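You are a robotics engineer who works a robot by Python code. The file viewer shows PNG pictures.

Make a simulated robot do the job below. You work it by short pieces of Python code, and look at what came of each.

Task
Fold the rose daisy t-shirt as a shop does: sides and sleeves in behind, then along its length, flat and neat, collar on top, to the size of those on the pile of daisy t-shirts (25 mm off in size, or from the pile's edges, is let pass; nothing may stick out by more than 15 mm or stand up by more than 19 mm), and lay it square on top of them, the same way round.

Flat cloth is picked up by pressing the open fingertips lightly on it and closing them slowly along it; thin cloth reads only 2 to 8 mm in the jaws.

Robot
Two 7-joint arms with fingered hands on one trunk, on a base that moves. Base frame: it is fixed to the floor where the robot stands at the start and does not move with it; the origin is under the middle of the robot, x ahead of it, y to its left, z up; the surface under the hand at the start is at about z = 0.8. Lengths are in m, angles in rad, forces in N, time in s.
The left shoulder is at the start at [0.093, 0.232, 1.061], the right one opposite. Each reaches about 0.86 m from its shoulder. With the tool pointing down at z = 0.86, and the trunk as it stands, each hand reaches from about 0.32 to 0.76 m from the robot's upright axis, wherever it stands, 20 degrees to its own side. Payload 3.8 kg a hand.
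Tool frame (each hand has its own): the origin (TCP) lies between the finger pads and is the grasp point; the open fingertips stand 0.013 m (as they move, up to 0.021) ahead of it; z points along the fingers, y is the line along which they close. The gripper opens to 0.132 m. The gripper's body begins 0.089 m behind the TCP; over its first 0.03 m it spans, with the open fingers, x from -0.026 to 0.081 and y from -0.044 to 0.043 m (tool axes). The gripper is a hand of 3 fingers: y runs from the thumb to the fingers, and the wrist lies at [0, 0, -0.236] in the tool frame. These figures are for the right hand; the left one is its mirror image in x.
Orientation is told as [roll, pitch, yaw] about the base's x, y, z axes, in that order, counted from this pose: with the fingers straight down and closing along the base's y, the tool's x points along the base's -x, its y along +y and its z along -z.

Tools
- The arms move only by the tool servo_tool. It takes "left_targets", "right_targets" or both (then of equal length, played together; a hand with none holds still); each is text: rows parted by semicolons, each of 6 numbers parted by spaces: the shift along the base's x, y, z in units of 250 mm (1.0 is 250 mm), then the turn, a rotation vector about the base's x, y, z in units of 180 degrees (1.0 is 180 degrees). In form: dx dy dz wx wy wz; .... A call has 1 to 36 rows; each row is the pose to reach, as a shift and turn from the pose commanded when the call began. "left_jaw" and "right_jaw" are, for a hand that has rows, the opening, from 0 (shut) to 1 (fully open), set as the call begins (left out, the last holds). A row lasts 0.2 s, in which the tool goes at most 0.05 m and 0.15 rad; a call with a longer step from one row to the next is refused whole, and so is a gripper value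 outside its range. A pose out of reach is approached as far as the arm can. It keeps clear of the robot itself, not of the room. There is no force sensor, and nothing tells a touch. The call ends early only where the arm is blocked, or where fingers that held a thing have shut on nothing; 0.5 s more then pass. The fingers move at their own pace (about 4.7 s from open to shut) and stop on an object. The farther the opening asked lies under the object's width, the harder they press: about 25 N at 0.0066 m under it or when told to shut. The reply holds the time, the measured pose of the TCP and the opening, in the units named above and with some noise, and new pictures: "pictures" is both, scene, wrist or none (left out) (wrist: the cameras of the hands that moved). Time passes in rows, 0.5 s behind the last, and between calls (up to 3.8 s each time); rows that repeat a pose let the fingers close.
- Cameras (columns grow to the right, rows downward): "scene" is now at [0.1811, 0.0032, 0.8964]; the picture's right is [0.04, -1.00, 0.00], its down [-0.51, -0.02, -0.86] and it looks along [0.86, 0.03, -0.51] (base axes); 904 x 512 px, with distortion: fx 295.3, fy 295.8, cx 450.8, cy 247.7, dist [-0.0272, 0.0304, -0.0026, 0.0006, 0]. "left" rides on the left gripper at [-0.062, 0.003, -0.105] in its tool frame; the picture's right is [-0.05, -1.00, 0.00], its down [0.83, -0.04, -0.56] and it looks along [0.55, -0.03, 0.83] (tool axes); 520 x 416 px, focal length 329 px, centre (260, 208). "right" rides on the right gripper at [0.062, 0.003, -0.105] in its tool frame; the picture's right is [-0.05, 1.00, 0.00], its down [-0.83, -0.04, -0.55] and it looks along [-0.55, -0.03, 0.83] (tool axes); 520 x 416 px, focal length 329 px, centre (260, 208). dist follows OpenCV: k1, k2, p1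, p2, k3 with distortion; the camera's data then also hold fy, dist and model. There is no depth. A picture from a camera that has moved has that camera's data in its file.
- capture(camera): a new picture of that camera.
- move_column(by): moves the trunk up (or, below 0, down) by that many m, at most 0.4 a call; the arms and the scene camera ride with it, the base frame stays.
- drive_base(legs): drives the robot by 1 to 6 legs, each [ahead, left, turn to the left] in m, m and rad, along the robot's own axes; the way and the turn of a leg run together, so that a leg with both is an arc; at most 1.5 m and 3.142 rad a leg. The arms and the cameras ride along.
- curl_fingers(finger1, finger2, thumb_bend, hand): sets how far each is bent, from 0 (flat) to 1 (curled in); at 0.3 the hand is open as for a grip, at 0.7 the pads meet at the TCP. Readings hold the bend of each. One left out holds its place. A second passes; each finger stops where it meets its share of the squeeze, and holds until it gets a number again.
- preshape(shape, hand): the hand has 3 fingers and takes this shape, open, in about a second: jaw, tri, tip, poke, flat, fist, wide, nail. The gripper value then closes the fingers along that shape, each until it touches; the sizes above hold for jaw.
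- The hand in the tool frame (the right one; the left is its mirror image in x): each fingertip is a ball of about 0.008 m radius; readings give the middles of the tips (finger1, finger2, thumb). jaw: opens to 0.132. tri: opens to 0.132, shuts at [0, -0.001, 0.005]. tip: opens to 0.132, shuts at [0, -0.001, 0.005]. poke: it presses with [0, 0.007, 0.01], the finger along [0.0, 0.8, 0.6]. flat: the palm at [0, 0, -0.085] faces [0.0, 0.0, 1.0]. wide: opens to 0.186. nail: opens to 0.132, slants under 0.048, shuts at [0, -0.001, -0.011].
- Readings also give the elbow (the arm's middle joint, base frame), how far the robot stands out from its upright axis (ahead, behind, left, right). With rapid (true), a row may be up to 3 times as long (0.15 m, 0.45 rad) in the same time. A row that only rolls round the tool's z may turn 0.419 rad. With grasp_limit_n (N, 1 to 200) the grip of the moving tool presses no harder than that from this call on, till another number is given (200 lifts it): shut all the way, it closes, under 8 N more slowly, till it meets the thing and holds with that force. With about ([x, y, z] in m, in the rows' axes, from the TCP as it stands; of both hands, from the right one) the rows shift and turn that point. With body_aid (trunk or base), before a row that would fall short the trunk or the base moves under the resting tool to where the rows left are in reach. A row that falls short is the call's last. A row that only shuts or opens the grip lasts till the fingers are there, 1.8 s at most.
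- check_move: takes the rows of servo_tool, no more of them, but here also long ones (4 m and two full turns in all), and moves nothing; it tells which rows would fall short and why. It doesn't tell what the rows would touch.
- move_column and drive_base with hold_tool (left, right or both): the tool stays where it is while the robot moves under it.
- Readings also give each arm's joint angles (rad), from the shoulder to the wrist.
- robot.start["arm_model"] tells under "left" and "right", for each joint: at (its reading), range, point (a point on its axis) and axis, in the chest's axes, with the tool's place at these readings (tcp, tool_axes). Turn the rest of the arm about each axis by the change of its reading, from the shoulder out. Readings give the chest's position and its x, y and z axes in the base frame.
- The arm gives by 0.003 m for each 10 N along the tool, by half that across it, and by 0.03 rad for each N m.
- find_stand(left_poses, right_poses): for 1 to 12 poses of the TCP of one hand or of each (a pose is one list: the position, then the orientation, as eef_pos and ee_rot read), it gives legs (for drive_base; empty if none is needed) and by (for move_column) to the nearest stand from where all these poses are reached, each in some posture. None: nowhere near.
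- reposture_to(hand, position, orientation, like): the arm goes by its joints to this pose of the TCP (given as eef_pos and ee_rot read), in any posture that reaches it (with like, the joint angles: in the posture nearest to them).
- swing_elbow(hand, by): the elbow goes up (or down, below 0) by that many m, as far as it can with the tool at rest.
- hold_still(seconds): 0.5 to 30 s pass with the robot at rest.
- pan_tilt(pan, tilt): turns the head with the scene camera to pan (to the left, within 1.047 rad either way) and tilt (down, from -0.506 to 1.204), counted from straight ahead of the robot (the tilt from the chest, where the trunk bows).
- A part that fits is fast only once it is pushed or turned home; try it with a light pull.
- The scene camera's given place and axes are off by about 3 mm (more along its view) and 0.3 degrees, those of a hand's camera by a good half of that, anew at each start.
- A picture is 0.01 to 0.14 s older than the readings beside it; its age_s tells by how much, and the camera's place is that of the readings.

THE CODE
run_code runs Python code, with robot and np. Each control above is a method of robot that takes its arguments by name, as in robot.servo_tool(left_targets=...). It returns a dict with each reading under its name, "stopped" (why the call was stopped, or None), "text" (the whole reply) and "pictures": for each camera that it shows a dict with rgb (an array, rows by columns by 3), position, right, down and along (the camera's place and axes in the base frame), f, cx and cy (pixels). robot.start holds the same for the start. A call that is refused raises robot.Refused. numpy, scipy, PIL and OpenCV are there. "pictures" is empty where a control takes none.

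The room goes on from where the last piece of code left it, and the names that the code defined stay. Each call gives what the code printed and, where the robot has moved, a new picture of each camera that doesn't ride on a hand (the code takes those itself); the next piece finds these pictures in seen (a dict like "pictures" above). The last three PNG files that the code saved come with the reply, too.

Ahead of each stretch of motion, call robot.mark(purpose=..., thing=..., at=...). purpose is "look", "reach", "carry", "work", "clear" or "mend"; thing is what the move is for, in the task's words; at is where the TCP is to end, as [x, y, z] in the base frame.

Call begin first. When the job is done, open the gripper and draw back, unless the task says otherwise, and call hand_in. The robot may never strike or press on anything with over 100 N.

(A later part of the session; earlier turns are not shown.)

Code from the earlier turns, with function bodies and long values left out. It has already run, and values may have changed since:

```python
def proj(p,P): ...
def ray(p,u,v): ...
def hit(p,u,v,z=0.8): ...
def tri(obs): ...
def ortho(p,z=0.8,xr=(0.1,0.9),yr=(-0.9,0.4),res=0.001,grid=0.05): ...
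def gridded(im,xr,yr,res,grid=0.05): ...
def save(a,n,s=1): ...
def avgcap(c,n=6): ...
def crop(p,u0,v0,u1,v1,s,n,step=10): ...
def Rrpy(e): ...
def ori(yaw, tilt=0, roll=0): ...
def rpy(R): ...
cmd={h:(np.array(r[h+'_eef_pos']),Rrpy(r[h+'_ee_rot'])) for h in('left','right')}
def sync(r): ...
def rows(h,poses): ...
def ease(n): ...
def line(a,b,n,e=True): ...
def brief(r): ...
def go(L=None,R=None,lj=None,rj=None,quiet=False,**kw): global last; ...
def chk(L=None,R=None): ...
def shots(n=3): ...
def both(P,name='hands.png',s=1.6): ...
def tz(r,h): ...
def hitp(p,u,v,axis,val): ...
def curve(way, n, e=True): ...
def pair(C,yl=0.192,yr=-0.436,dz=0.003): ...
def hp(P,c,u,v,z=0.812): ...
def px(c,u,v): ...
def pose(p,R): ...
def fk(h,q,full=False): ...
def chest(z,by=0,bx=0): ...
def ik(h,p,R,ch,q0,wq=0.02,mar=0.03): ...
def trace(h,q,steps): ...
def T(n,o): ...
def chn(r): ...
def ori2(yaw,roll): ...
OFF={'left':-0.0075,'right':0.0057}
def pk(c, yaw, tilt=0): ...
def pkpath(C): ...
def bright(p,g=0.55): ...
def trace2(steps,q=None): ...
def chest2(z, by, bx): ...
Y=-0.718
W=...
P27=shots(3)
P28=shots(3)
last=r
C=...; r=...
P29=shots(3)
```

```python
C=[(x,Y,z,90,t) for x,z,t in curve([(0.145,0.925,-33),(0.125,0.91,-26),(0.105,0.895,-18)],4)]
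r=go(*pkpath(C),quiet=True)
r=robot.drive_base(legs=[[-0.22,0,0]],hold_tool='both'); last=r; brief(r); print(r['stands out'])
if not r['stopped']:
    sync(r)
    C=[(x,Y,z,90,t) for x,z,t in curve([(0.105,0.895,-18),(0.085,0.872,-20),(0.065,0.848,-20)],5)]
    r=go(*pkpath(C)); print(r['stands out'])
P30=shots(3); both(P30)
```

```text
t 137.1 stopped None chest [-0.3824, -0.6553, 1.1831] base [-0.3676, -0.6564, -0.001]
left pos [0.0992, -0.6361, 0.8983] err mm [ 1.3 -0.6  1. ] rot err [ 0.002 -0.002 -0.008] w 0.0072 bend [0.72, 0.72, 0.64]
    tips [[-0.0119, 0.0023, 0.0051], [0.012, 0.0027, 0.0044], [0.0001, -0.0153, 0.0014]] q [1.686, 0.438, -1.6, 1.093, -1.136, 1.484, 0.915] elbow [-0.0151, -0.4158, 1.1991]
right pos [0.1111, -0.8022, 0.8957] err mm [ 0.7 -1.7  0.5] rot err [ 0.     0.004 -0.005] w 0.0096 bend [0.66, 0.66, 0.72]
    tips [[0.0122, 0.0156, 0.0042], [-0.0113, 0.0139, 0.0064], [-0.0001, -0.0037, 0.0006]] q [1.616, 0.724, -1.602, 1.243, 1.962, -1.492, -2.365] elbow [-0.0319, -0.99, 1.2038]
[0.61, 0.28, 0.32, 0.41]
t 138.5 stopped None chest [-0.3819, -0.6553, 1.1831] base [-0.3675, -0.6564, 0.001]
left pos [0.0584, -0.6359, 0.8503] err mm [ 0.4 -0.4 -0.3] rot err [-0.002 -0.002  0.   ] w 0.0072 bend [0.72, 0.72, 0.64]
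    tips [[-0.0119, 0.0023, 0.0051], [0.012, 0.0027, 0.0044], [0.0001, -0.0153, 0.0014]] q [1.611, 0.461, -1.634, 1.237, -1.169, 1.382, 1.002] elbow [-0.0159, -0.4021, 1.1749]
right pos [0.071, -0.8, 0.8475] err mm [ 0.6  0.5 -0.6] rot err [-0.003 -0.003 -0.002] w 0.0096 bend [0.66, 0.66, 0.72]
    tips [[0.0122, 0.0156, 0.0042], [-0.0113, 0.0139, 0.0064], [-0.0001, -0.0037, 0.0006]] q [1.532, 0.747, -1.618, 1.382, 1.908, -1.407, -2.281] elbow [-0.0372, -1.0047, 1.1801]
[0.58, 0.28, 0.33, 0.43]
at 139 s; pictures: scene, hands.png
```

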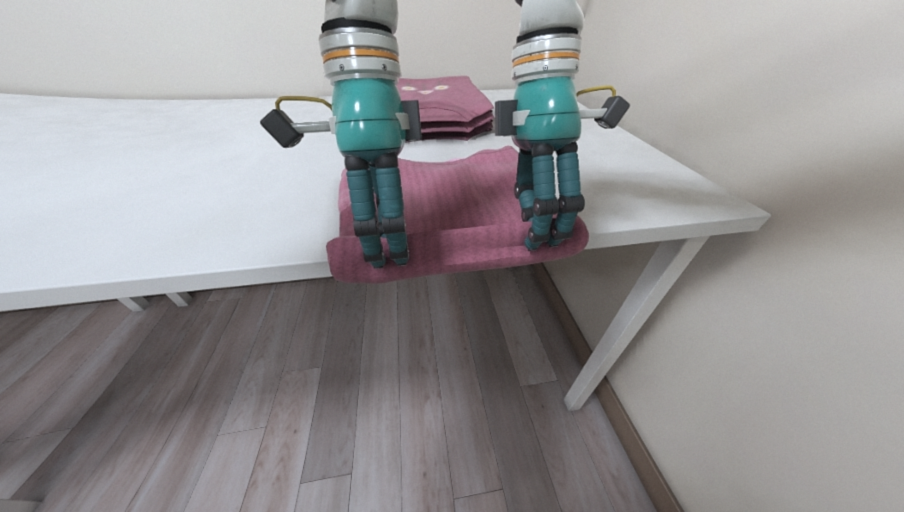

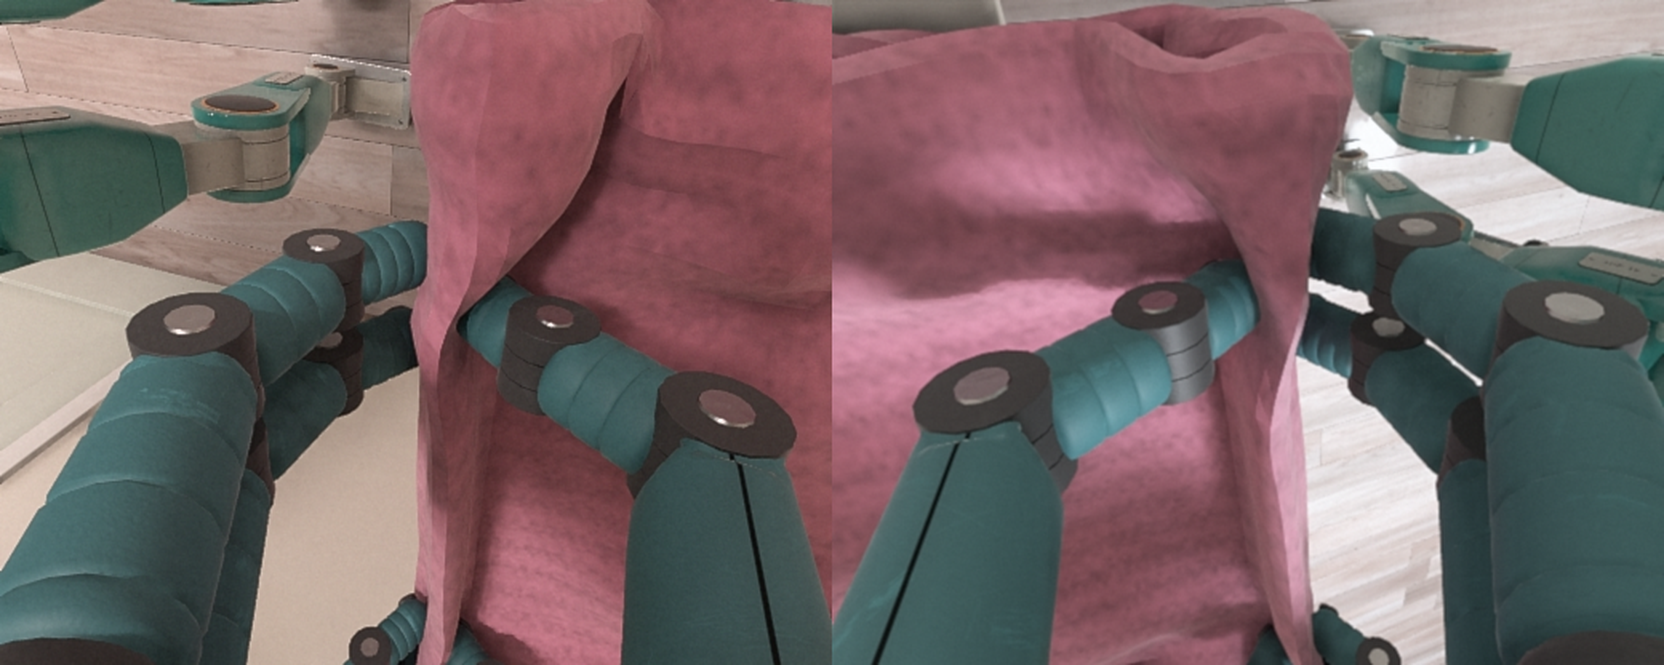

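```python
S30=avgcap('scene',6); print(S30['position'])
crop(bright(S30,0.75),300,120,620,300,5,'a.png',20)
for n,u,v,z in [('edge',100,284,0.8),('edge',320,261,0.8),('edge',600,233,0.8),('edge',768,214,0.8),('hem mid',440,163,0.815),('hem R',505,148,0.83)]: print(n,hit(S30,u,v,z).round(3))
```

```text
[-0.1732 -0.6685  1.0506]
edge [ 0.107 -0.319  0.8  ]
edge [ 0.109 -0.55   0.8  ]
edge [ 0.107 -0.919  0.8  ]
edge [ 0.11  -1.179  0.8  ]
hem mid [ 0.323 -0.726  0.815]
hem R [ 0.334 -0.848  0.83 ]
at 139 s; pictures: a.png
```

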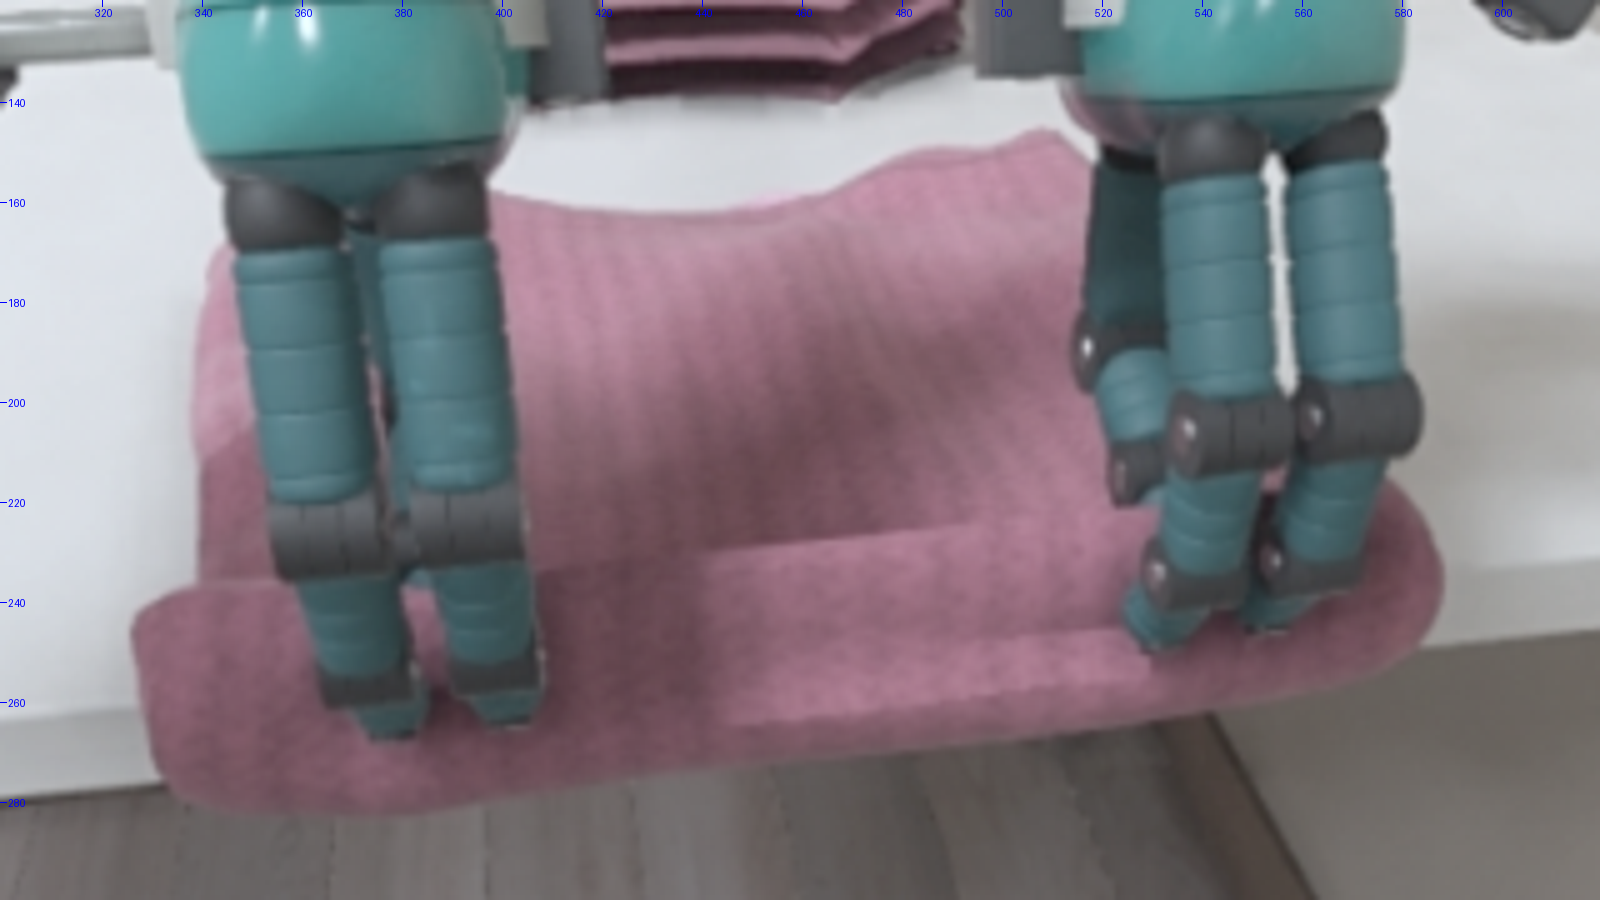

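```python
def tool_at_F(Fx,Fz,phi,w,y):
    # TCP pose such that the middle of the two finger tips is at (Fx,Fz)
    R=ori(90,phi); p=np.array([Fx,y,Fz])-R[:,1]*(w/2+0.008)-R[:,2]*0.005
    return p,R
yl,yr=cmd['left'][0][1],cmd['right'][0][1]
for ph in (60,68,75,82):
    seq=[(0.04,0.84,0,0.03),(0.03,0.815,25,0.05),(0.035,0.79,ph*0.7,0.07),(0.055,0.775,ph*0.9,0.07),(0.075,0.778,ph,0.07),(0.075,0.795,ph,0.01)]
    print(ph,end=' ')
    a={'left_targets':rows('left',[tool_at_F(*s,yl) for s in seq]),'right_targets':rows('right',[tool_at_F(*s,yr) for s in seq])}
    print(robot.check_move(**a)['text'].split('\nleft fingertips')[0])
print(hit(S30,456,160,0.803).round(3),[hit(S30,452,161.5,z).round(3) for z in(0.81,0.815,0.82)])
```

```text
60 every row is in reach
68 every row is in reach
75 every row is in reach
82 every row is in reach
[ 0.356 -0.761  0.803] [array([ 0.336, -0.75 ,  0.81 ]), array([ 0.325, -0.748,  0.815]), array([ 0.315, -0.746,  0.82 ])]
at 139 s; pictures: scene
```

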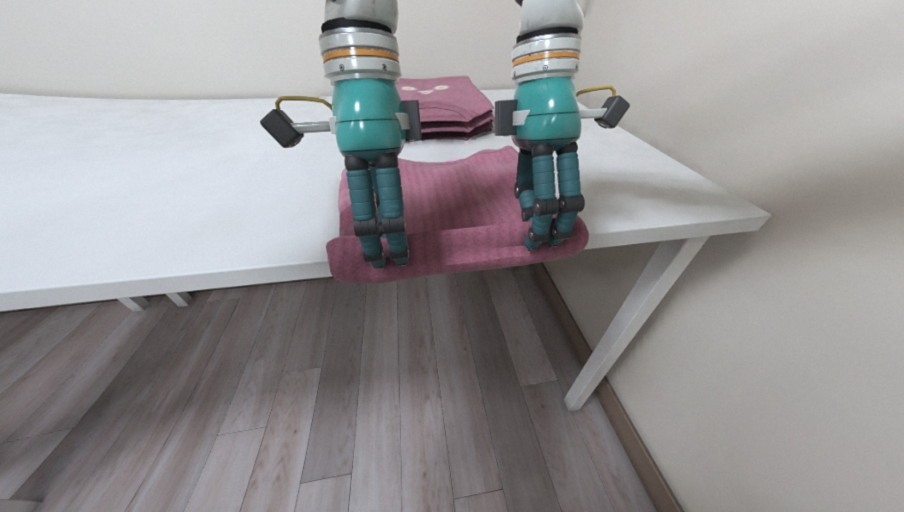

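```python
def tool_at_T(Tx,Tz,phi,w,y):
    R=ori(90,phi); p=np.array([Tx,y,Tz])+R[:,1]*(w/2+0.008)-R[:,2]*0.004
    return p,R
N=17; Ls=[];Rs=[]
for i in range(1,N+1):
    s=i/N; tt=0.2*i; phi=-20+106*s; w=min(0.008+0.028*tt,0.055)
    Tx=0.074+0.006*np.sin(np.pi*s)-0.002*s; Tz=0.842+0.010*min(1,s*2)
    k=max(0,1-tt/1.2)   # finger offsets fade as the jaws open
    pl,R=tool_at_T(Tx,Tz,phi,w,yl); pr,_=tool_at_T(Tx,Tz+0.002,phi,w,yr)
    Ls.append((pl-OFF['left']*k*R[:,1]*0.5,R)); Rs.append((pr-OFF['right']*k*R[:,1]*1.3,R))
print(cmd['left'][0],Ls[0][0].round(4),cmd['right'][0],Rs[0][0].round(4),Ls[-1][0].round(4))
txt=robot.check_move(left_targets=rows('left',Ls),right_targets=rows('right',Rs))['text']; print(txt)
if txt.startswith('every'):
    r=go(Ls,Rs,lj=0.42,rj=0.42); print(r['stands out'])
    P31=shots(3); both(P31)
```

```text
[ 0.05795231 -0.6355      0.85056515] [ 0.0585 -0.6355  0.8513] [ 0.07035625 -0.8005      0.84805049] [ 0.0676 -0.8005  0.8511] [ 0.0655 -0.6355  0.8169]
every row is in reach
left fingertips at the last pose, as now bent (base frame): [[0.07, -0.624, 0.813], [0.07, -0.648, 0.813], [0.069, -0.636, 0.832]]
right fingertips at the last pose, as now bent (base frame): [[0.069, -0.812, 0.803], [0.071, -0.788, 0.805], [0.067, -0.8, 0.823]]
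t 142.9 stopped None chest [-0.3818, -0.6552, 1.1827] base [-0.3674, -0.6564, 0.001]
left pos [0.066, -0.6358, 0.8166] err mm [ 0.5 -0.3 -0.3] rot err [-0.002 -0.     0.002] w 0.0562 bend [0.53, 0.53, 0.53]
    tips [[-0.0127, 0.0356, 0.0053], [0.0121, 0.0362, 0.0048], [0.0003, -0.0368, 0.0037]] q [1.552, -0.077, -2.466, 1.688, -2.857, 1.986, 2.829] elbow [-0.057, -0.5411, 1.093]
right pos [0.0659, -0.8004, 0.8192] err mm [0.4 0.1 0.3] rot err [-0.002 -0.004 -0.005] w 0.0559 bend [0.53, 0.53, 0.53]
    tips [[0.012, 0.036, 0.0049], [-0.0126, 0.0363, 0.0045], [-0.0006, -0.0371, 0.0036]] q [1.047, 0.637, -2.021, 1.918, -0.681, -1.85, -0.932] elbow [-0.099, -1.023, 1.0201]
[0.45, 0.28, 0.32, 0.44]
at 143 s; pictures: scene, hands.png
```

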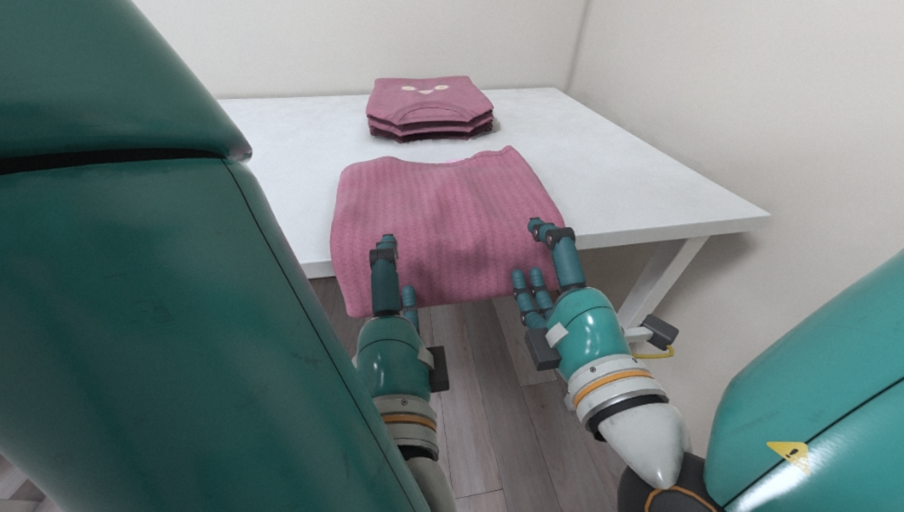

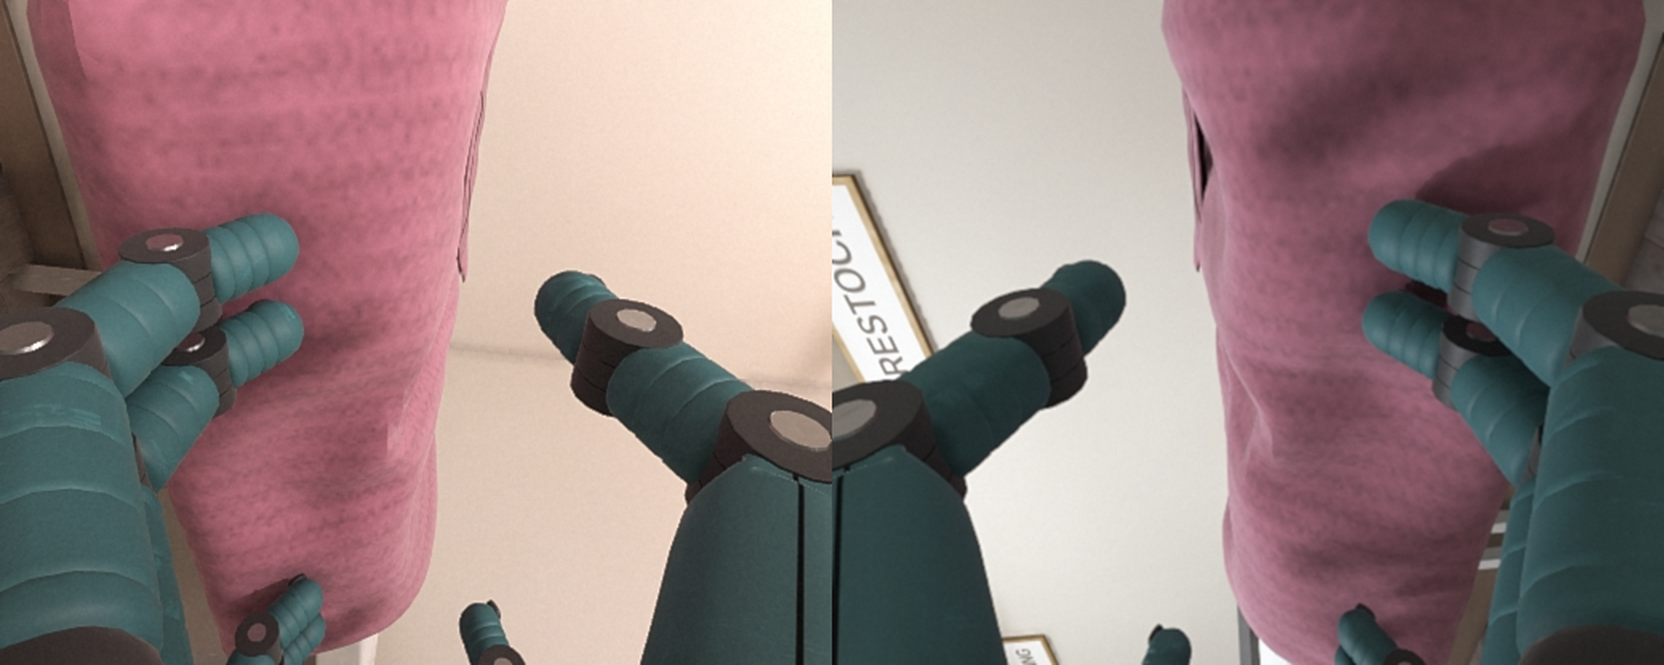

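```python
S31=avgcap('scene',6)
crop(bright(S31,0.75),310,130,610,340,5,'a.png',20)
def plane_int(pa,uva,pb,uvb):
    # two rays seen as lines in the x-z plane (edge runs along y)
    da=ray(pa,*uva); db=ray(pb,*uvb); A=np.array([[da[0],-db[0]],[da[2],-db[2]]]); b=(pb['position']-pa['position'])[[0,2]]
    t=np.linalg.solve(A,b); return (pa['position']+t[0]*da).round(4),(pb['position']+t[1]*db).round(4)
print('bottom L',plane_int(S31,(365,316),P31['left'],px('left',45,100)))
print('bottom L2',plane_int(S31,(430,306),P31['left'],px('left',95,250)))
print('bottom R',plane_int(S31,(500,297),P31['right'],px('right',1590,220)))
print('bottom R2',plane_int(S31,(460,302),P31['right'],px('right',1500,530)))
for u,v in [(465,200),(445,360),(435,520)]:
    d=ray(P31['left'],*px('left',u,v)); p=P31['left']['position']; print('top L',[(p+d*(x-p[0])/d[0]).round(3) for x in(0.11,0.15)])
```

```text
bottom L (array([ 0.0582, -0.5969,  0.7468]), array([ 0.0582, -0.5955,  0.7468]))
bottom L2 (array([ 0.0645, -0.6782,  0.7428]), array([ 0.0645, -0.6282,  0.7428]))
bottom R (array([ 0.0678, -0.7728,  0.7391]), array([ 0.0678, -0.813 ,  0.7391]))
bottom R2 (array([ 0.0748, -0.7197,  0.73  ]), array([ 0.0748, -0.6899,  0.73  ]))
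top L [array([ 0.11 , -0.626,  0.826]), array([ 0.15 , -0.64 ,  0.828])]
top L [array([ 0.11 , -0.684,  0.825]), array([ 0.15 , -0.713,  0.827])]
top L [array([ 0.11 , -0.772,  0.828]), array([ 0.15 , -0.825,  0.831])]
at 143 s; pictures: a.png
```

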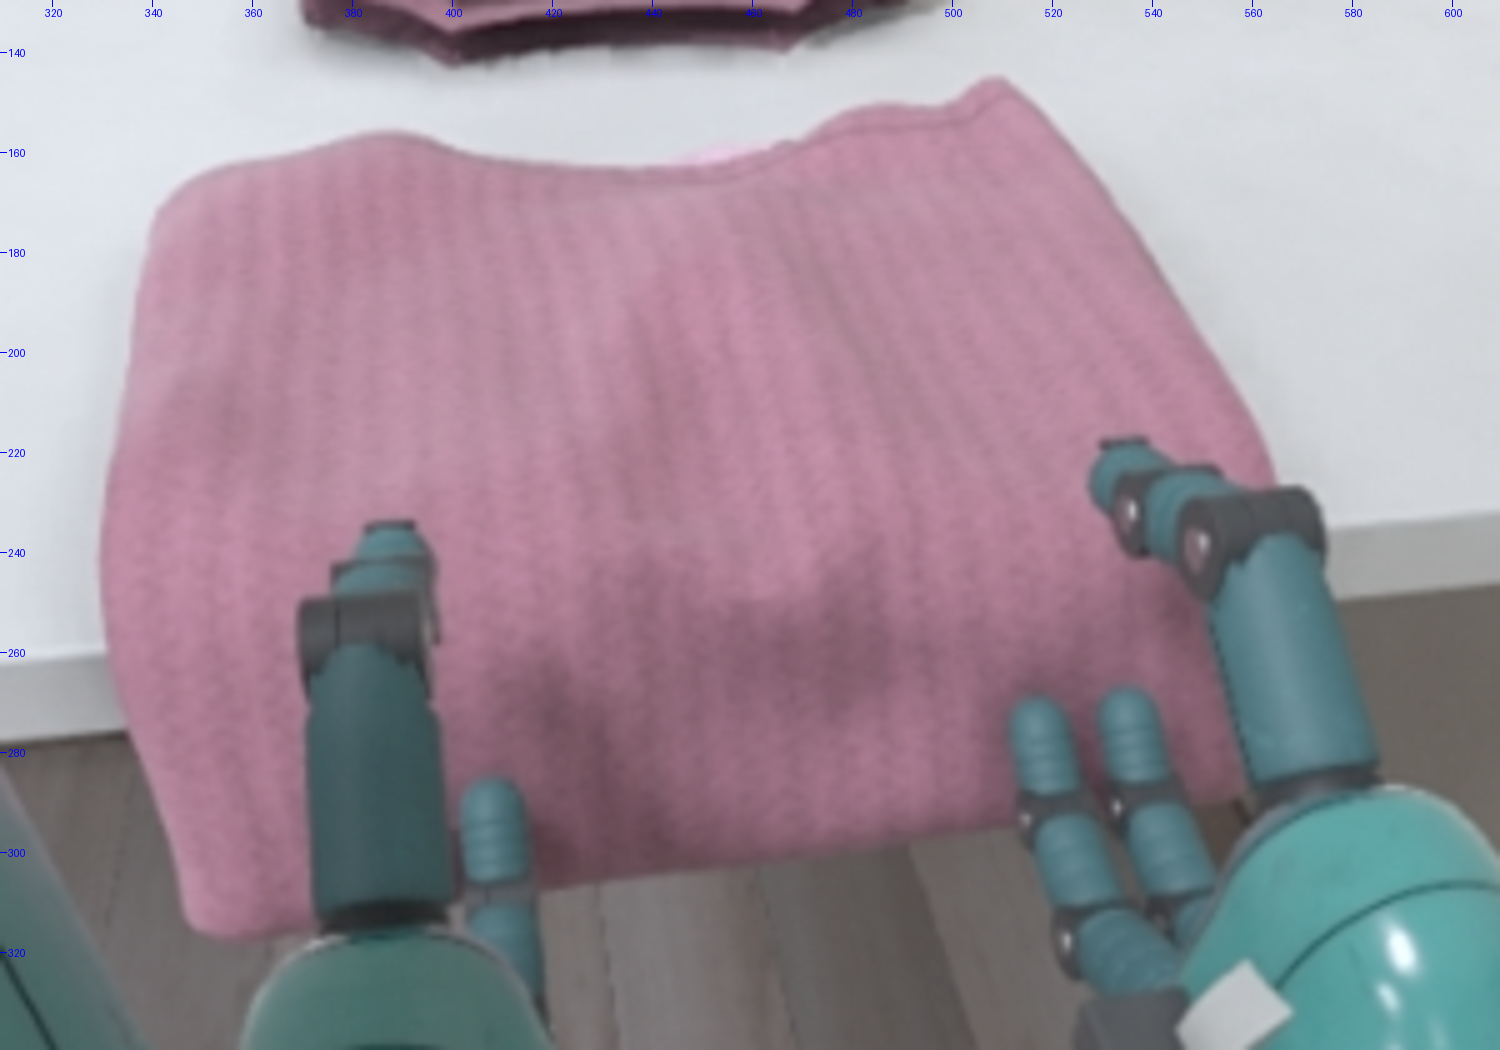

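```python
def seq(way,n,y,dz=0,e=True): return [((x,y,z+dz),ori(90,t)) for x,z,t in curve(way,n,e)]
wayU=[(0.0655,0.817,86),(0.04,0.817,85),(0.03,0.805,84),(0.033,0.79,83),(0.05,0.786,83),(0.125,0.786,83)]
Ls=seq([(0.0655,0.817,86),(0.034,0.816,85)],2,yl,e=False)+seq([(0.034,0.816,85),(0.03,0.80,84),(0.034,0.787,83)],10,yl,e=False)+seq([(0.034,0.787,83),(0.125,0.786,83)],6,yl)
Rs=[((0.0655+0.012*min(1,(i+1)/2),yr,0.819+0.003*min(1,(i+1)/2)),ori(90,86)) for i in range(len(Ls))]
txt=robot.check_move(left_targets=rows('left',Ls),right_targets=rows('right',Rs))['text']; print(txt)
if txt.startswith('every'):
    robot.mark(purpose="mend",thing="rose daisy t-shirt, take the fold anew",at=[0.07,-0.635,0.81])
    r=go(Ls,Rs,lj=1.0)
    P32=shots(3); both(P32)
```

```text
every row is in reach
left fingertips at the last pose, as now bent (base frame): [[0.126, -0.624, 0.749], [0.126, -0.648, 0.749], [0.134, -0.636, 0.822]]
right fingertips at the last pose, as now bent (base frame): [[0.08, -0.812, 0.786], [0.08, -0.788, 0.786], [0.084, -0.8, 0.859]]
t 147.6 stopped None chest [-0.382, -0.6553, 1.1828] base [-0.3675, -0.6564, 0.001]
left pos [0.1245, -0.6361, 0.785] err mm [-0.5 -0.6 -1. ] rot err [-0.005 -0.002  0.   ] w 0.1315 bend [0.3, 0.3, 0.3]
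    tips [[-0.0126, 0.0741, 0.0049], [0.0118, 0.0743, 0.0054], [0.0005, -0.0744, 0.0042]] q [1.548, -0.082, -2.538, 1.487, -2.838, 1.728, 2.848] elbow [-0.058, -0.5402, 1.0921]
right pos [0.0772, -0.7999, 0.822] err mm [-0.3  0.6  0. ] rot err [-0.    -0.002 -0.006] w 0.0559 bend [0.53, 0.53, 0.53]
    tips [[0.012, 0.036, 0.0049], [-0.0126, 0.0363, 0.0045], [-0.0006, -0.0371, 0.0036]] q [1.014, 0.665, -1.946, 1.906, -0.707, -1.784, -0.974] elbow [-0.1061, -1.0331, 1.0169]
at 148 s; pictures: scene, hands.png
```

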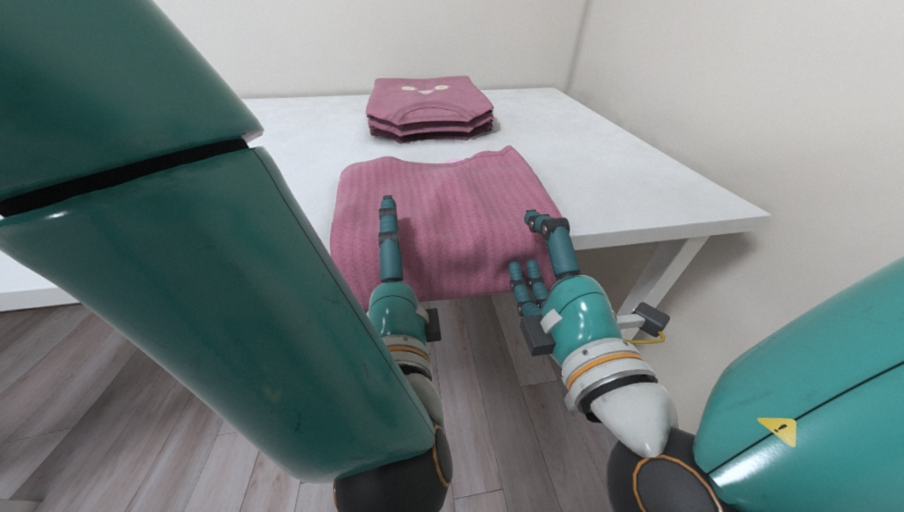

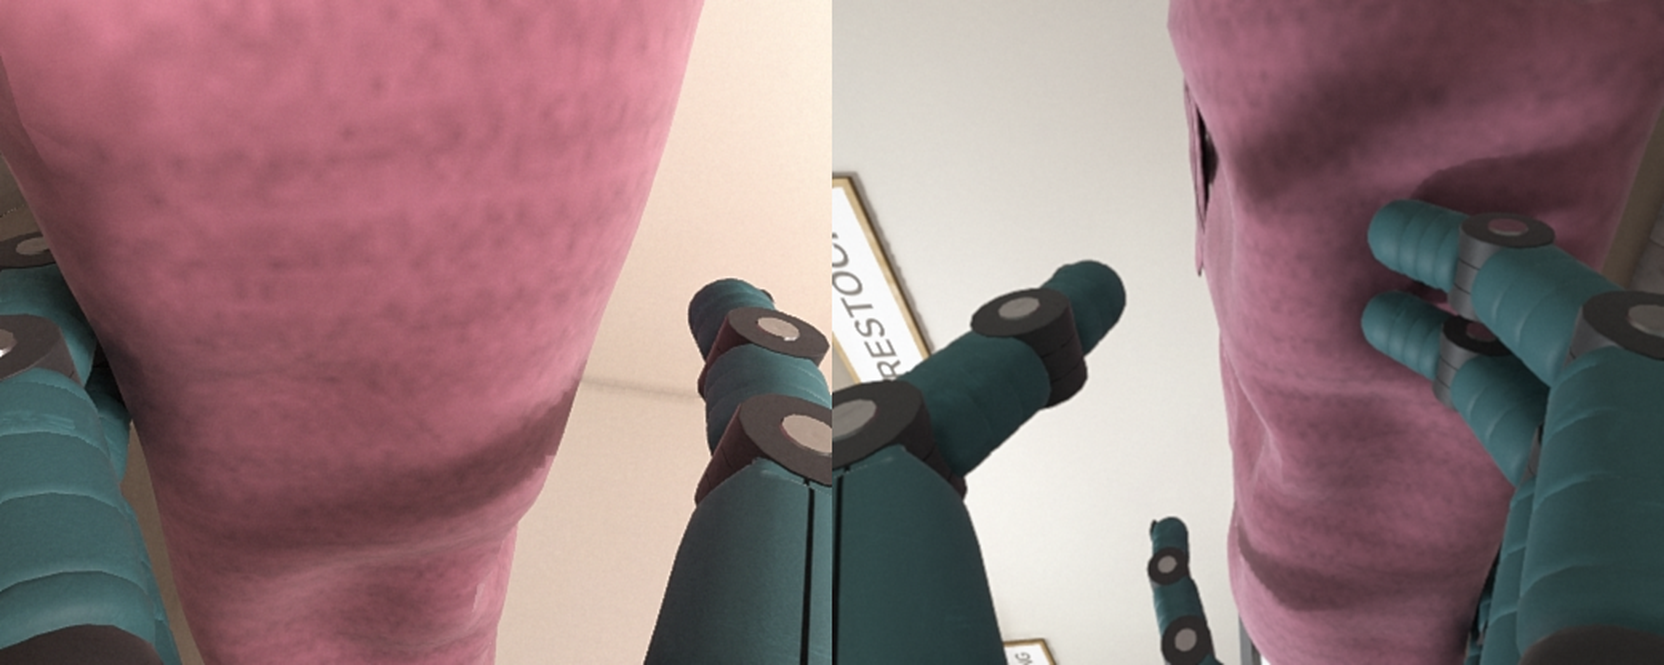

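```python
print(cmd)
P=shots(4)
both(P)
print(P.keys())
```

```text
{'left': (array([ 0.125 , -0.6355,  0.786 ]), array([[-2.70604302e-17, -1.21869343e-01,  9.92546152e-01],
       [-1.00000000e+00,  2.22044605e-16,  0.00000000e+00],
       [-2.20389518e-16, -9.92546152e-01, -1.21869343e-01]])), 'right': (array([ 0.0775, -0.8005,  0.822 ]), array([[-1.54890487e-17, -6.97564737e-02,  9.97564050e-01],
       [-1.00000000e+00,  2.22044605e-16,  0.00000000e+00],
       [-2.21503715e-16, -9.97564050e-01, -6.97564737e-02]]))}
dict_keys(['left', 'right', 'scene'])
at 149 s; pictures: hands.png
```

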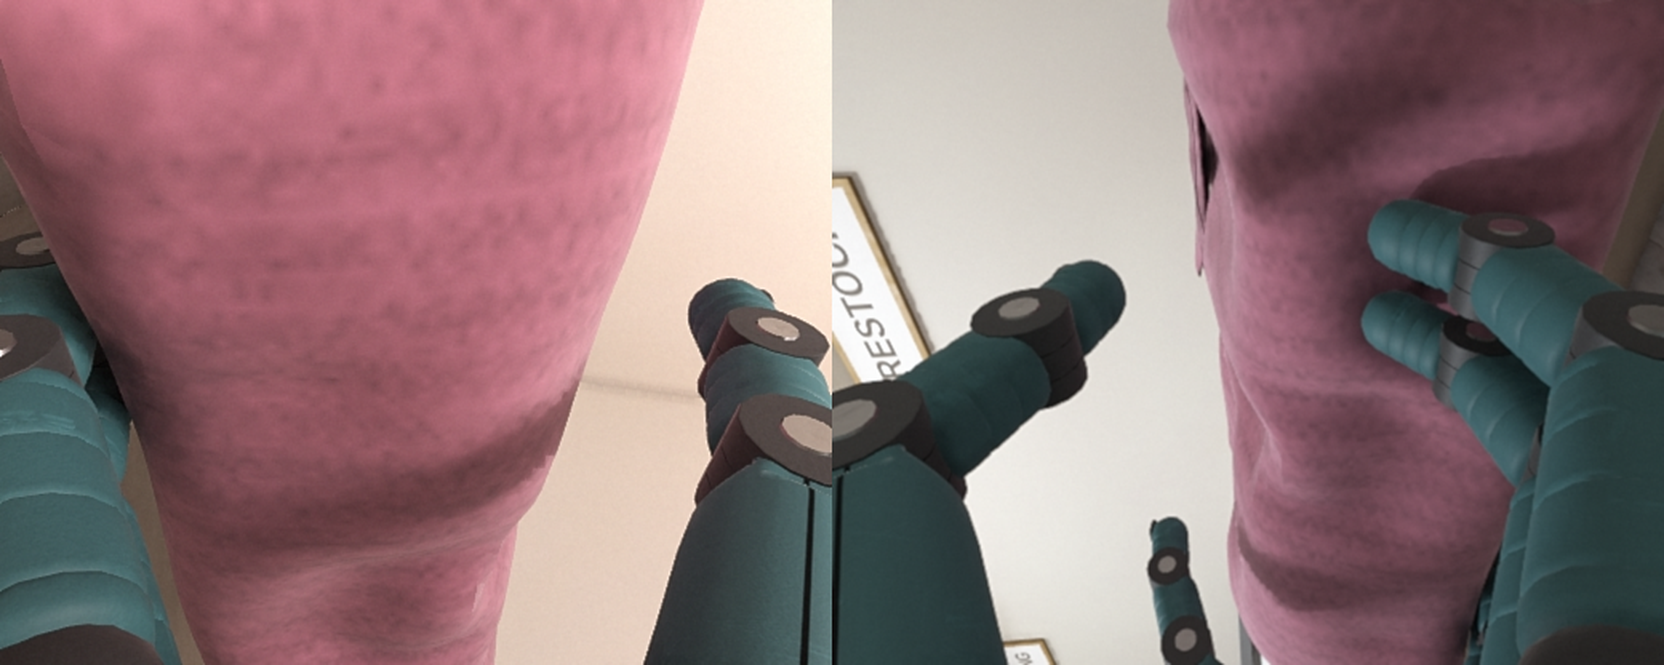

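```python
save(P['scene']['rgb'],'scene.png',1.8)
brief(last)
for c in P: print(c,P[c]['position'],P[c]['along'],P[c]['right'],P[c]['down'])
```

```text
t 147.6 stopped None chest [-0.382, -0.6553, 1.1828] base [-0.3675, -0.6564, 0.001]
left pos [0.1245, -0.6361, 0.785] err mm [-0.5 -0.6 -1. ] rot err [-0.005 -0.002  0.   ] w 0.1315 bend [0.3, 0.3, 0.3]
    tips [[-0.0126, 0.0741, 0.0049], [0.0118, 0.0743, 0.0054], [0.0005, -0.0744, 0.0042]] q [1.548, -0.082, -2.538, 1.487, -2.838, 1.728, 2.848] elbow [-0.058, -0.5402, 1.0921]
right pos [0.0772, -0.7999, 0.822] err mm [-0.3  0.6  0. ] rot err [-0.    -0.002 -0.006] w 0.0559 bend [0.53, 0.53, 0.53]
    tips [[0.012, 0.036, 0.0049], [-0.0126, 0.0363, 0.0045], [-0.0006, -0.0371, 0.0036]] q [1.014, 0.665, -1.946, 1.906, -0.707, -1.784, -0.974] elbow [-0.1061, -1.0331, 1.0169]
left [ 0.0192 -0.5744  0.7933] [ 0.8298 -0.5538 -0.0684] [0.1184 0.0551 0.9915] [-0.5453 -0.8308  0.1113]
right [-0.0289 -0.861   0.8247] [ 0.8337  0.5515 -0.0267] [-0.0671  0.053  -0.9964] [-0.548   0.8325  0.0812]
scene [-0.1733 -0.6685  1.0504] [ 0.7429 -0.1153 -0.6594] [-0.1534 -0.9882  0.    ] [-0.6516  0.1012 -0.7518]
at 149 s; pictures: scene.png
```

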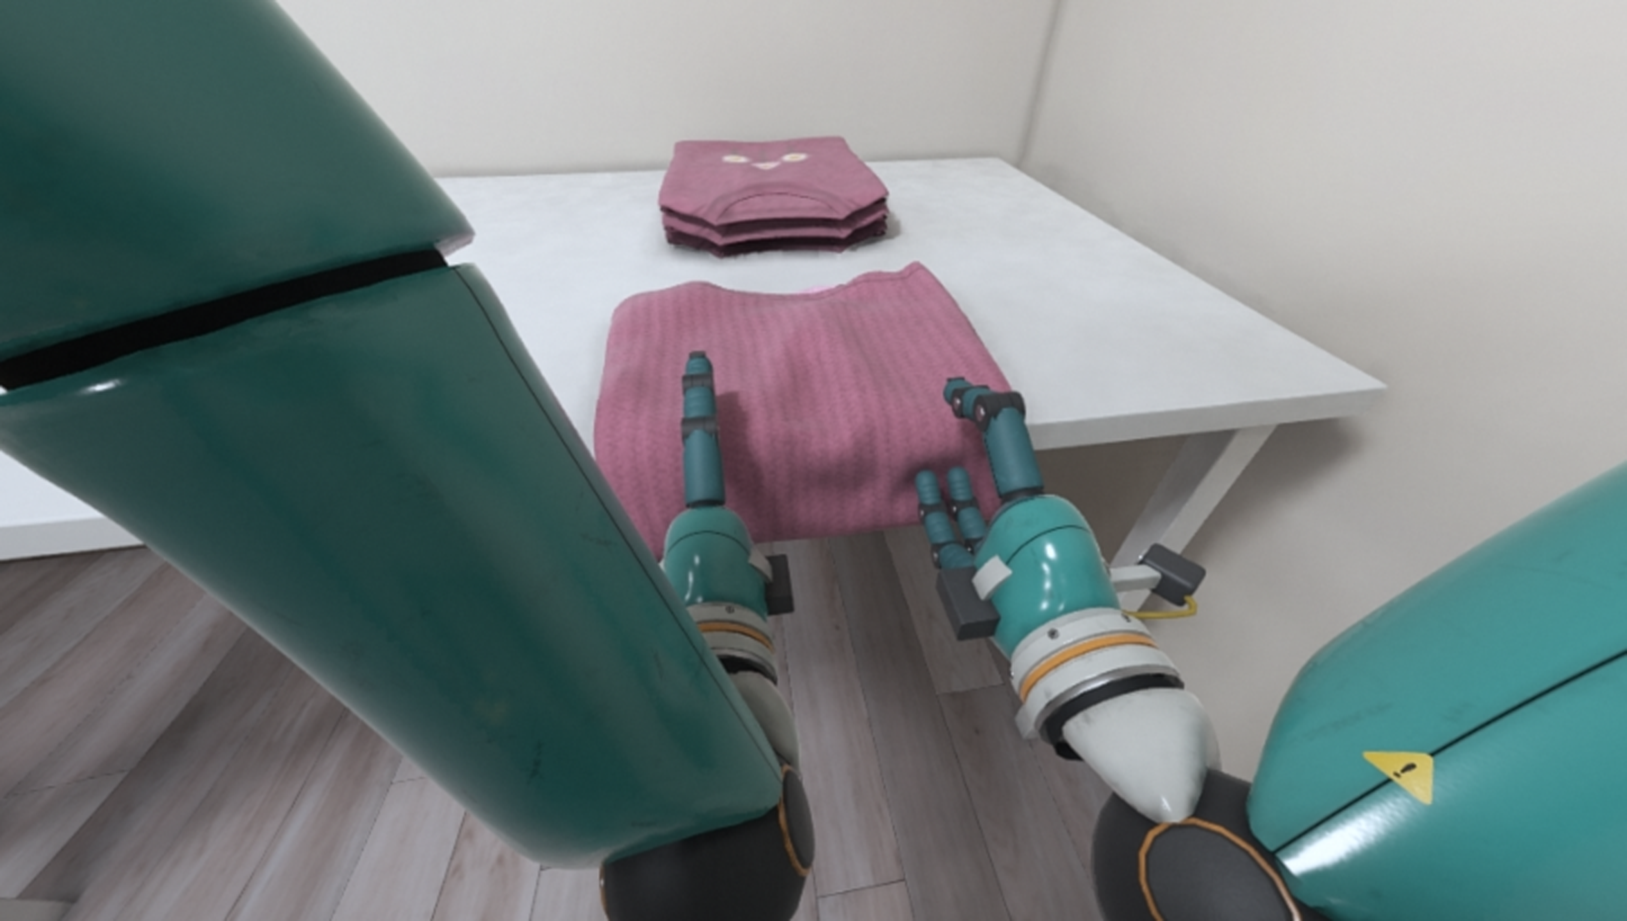

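```python
for u,v in [(665,552),(770,540),(850,533),(918,525)]:
    print([hitp(P['scene'],u/1.8,v/1.8,0,x).round(3) for x in(0.06,0.075,0.09)])
a=cmd['right']
R1=line(a,((0.036,yr,0.815),ori(90,85)),4)+line(((0.036,yr,0.815),ori(90,85)),((0.034,yr,0.785),ori(90,83)),9)+line(((0.034,yr,0.785),ori(90,83)),((0.125,yr,0.785),ori(90,83)),7)
L1=line(cmd['left'],((0.125,yl,0.794),ori(90,83)),3)
L1=L1+[L1[-1]]*(len(R1)-3)
chk(L1,R1)
```

```text
[array([ 0.06 , -0.605,  0.762]), array([ 0.075, -0.601,  0.743]), array([ 0.09 , -0.597,  0.725])]
[array([ 0.06 , -0.676,  0.761]), array([ 0.075, -0.676,  0.743]), array([ 0.09 , -0.677,  0.724])]
[array([ 0.06 , -0.732,  0.758]), array([ 0.075, -0.736,  0.739]), array([ 0.09 , -0.74 ,  0.721])]
[array([ 0.06 , -0.782,  0.758]), array([ 0.075, -0.789,  0.739]), array([ 0.09 , -0.796,  0.72 ])]
every row is in reach
left fingertips at the last pose, as now bent (base frame): [[0.121, -0.624, 0.72], [0.121, -0.648, 0.72], [0.138, -0.636, 0.868]]
right fingertips at the last pose, as now bent (base frame): [[0.126, -0.812, 0.749], [0.126, -0.788, 0.749], [0.134, -0.8, 0.822]]
at 149 s; pictures: scene
```

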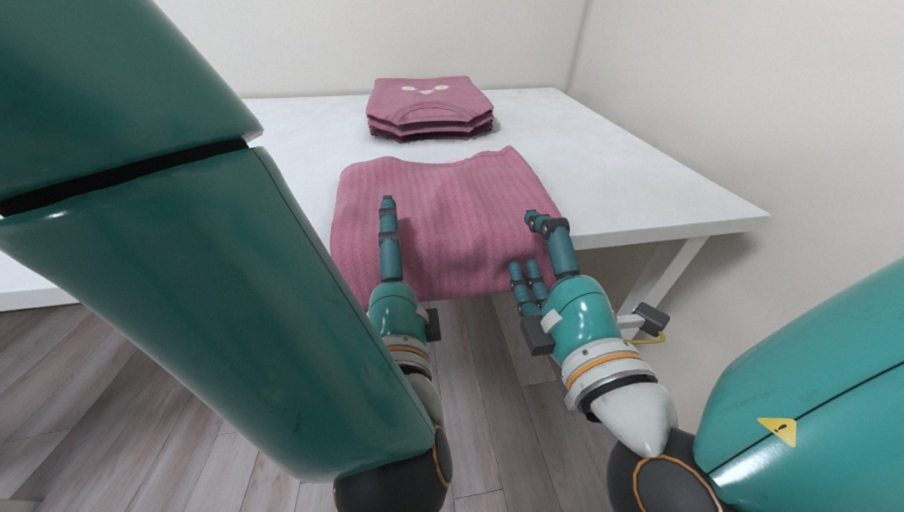

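```python
robot.mark(purpose="mend",thing="rose daisy t-shirt",at=[0.125,yr,0.785])
r=go(L1,R1,rj=1.0)
P=shots(4); both(P); save(P['scene']['rgb'],'scene.png',1.8)
```

```text
t 153.1 stopped None chest [-0.3823, -0.6552, 1.1831] base [-0.3675, -0.6564, -0.001]
left pos [0.125, -0.6363, 0.7935] err mm [ 0.  -0.8 -0.5] rot err [-0.005 -0.002  0.   ] w 0.1315 bend [0.3, 0.3, 0.3]
    tips [[-0.0126, 0.0741, 0.0049], [0.0118, 0.0743, 0.0054], [0.0005, -0.0744, 0.0042]] q [1.571, -0.075, -2.527, 1.515, -2.833, 1.733, 2.848] elbow [-0.0561, -0.5399, 1.1]
right pos [0.1264, -0.7993, 0.7852] err mm [1.4 1.2 0.2] rot err [ 0.    -0.001  0.   ] w 0.1313 bend [0.3, 0.3, 0.27]
    tips [[0.0131, 0.0742, 0.0047], [-0.0123, 0.074, 0.0046], [0.0003, -0.0748, 0.0055]] q [0.894, 0.66, -1.74, 1.707, -0.73, -1.504, -1.002] elbow [-0.1289, -1.0379, 0.9929]
at 153 s; pictures: scene, hands.png, scene.png
```

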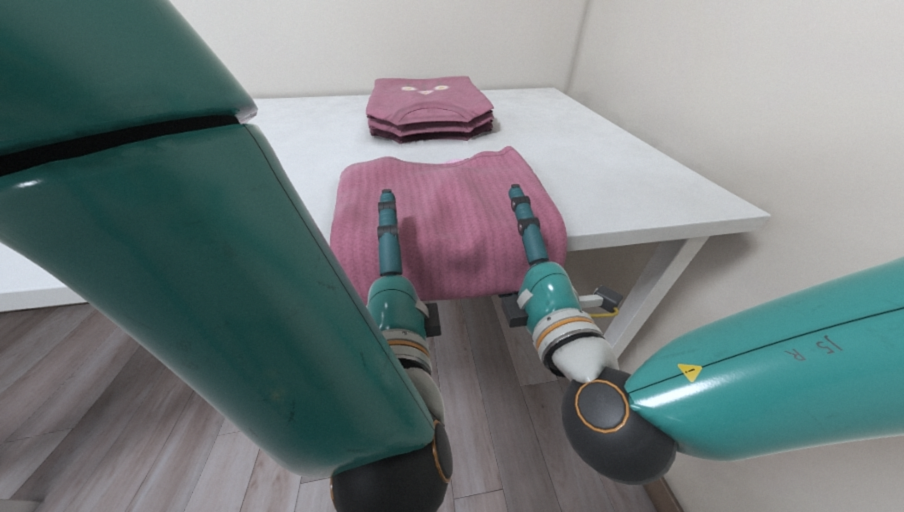

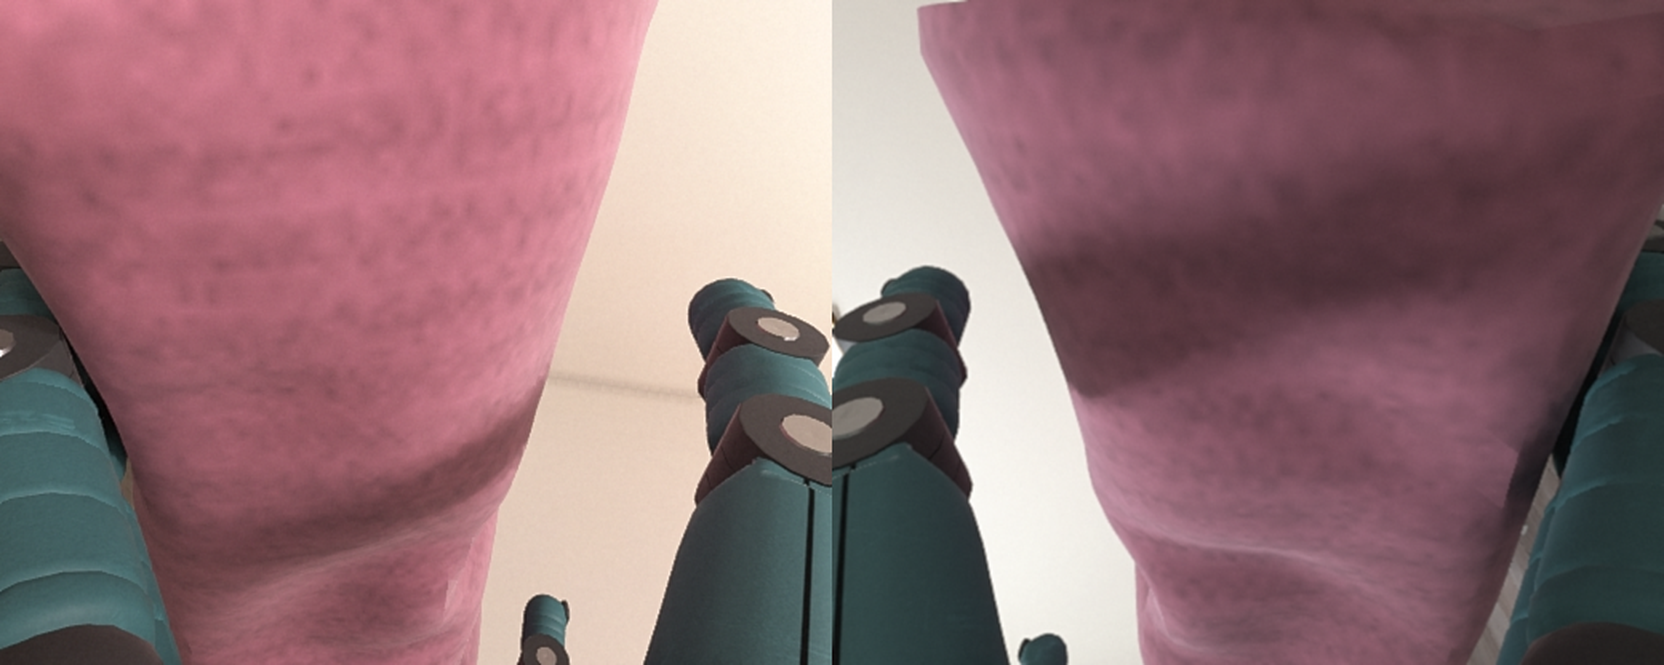

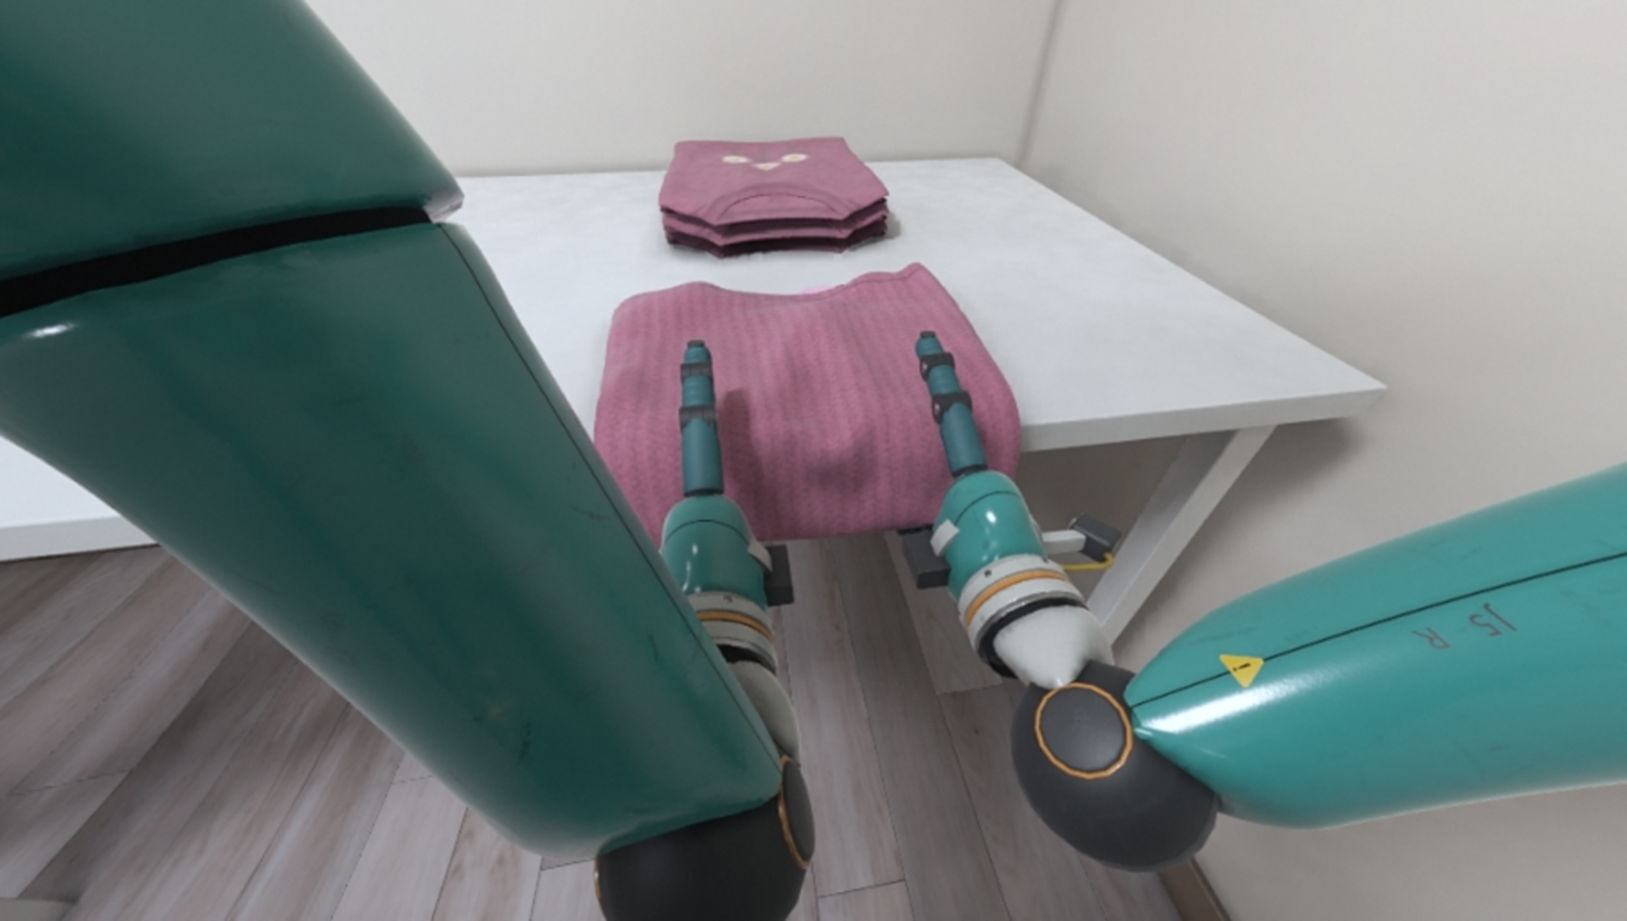

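```python
W=0.1315
wl=[(0.121,0.720,83),(0.114,0.733,83),(0.098,0.752,84),(0.083,0.772,85),(0.074,0.791,86)]
wr=[(0.121,0.711,83),(0.114,0.731,83),(0.098,0.752,84),(0.083,0.772,85),(0.074,0.791,86)]
L2=[tool_at_F(x,z,t,W,yl) for x,z,t in curve(wl,10)]
R2=[tool_at_F(x,z,t,W,yr) for x,z,t in curve(wr,10)]
print(L2[0][0],L2[-1][0]); chk(L2,R2)
```

```text
[ 0.12264766 -0.6355      0.79880097] [ 0.07415672 -0.6355      0.86491913]
every row is in reach
left fingertips at the last pose, as now bent (base frame): [[0.074, -0.624, 0.79], [0.074, -0.648, 0.79], [0.084, -0.636, 0.939]]
right fingertips at the last pose, as now bent (base frame): [[0.075, -0.812, 0.791], [0.075, -0.788, 0.791], [0.085, -0.8, 0.94]]
at 153 s; pictures: scene
```

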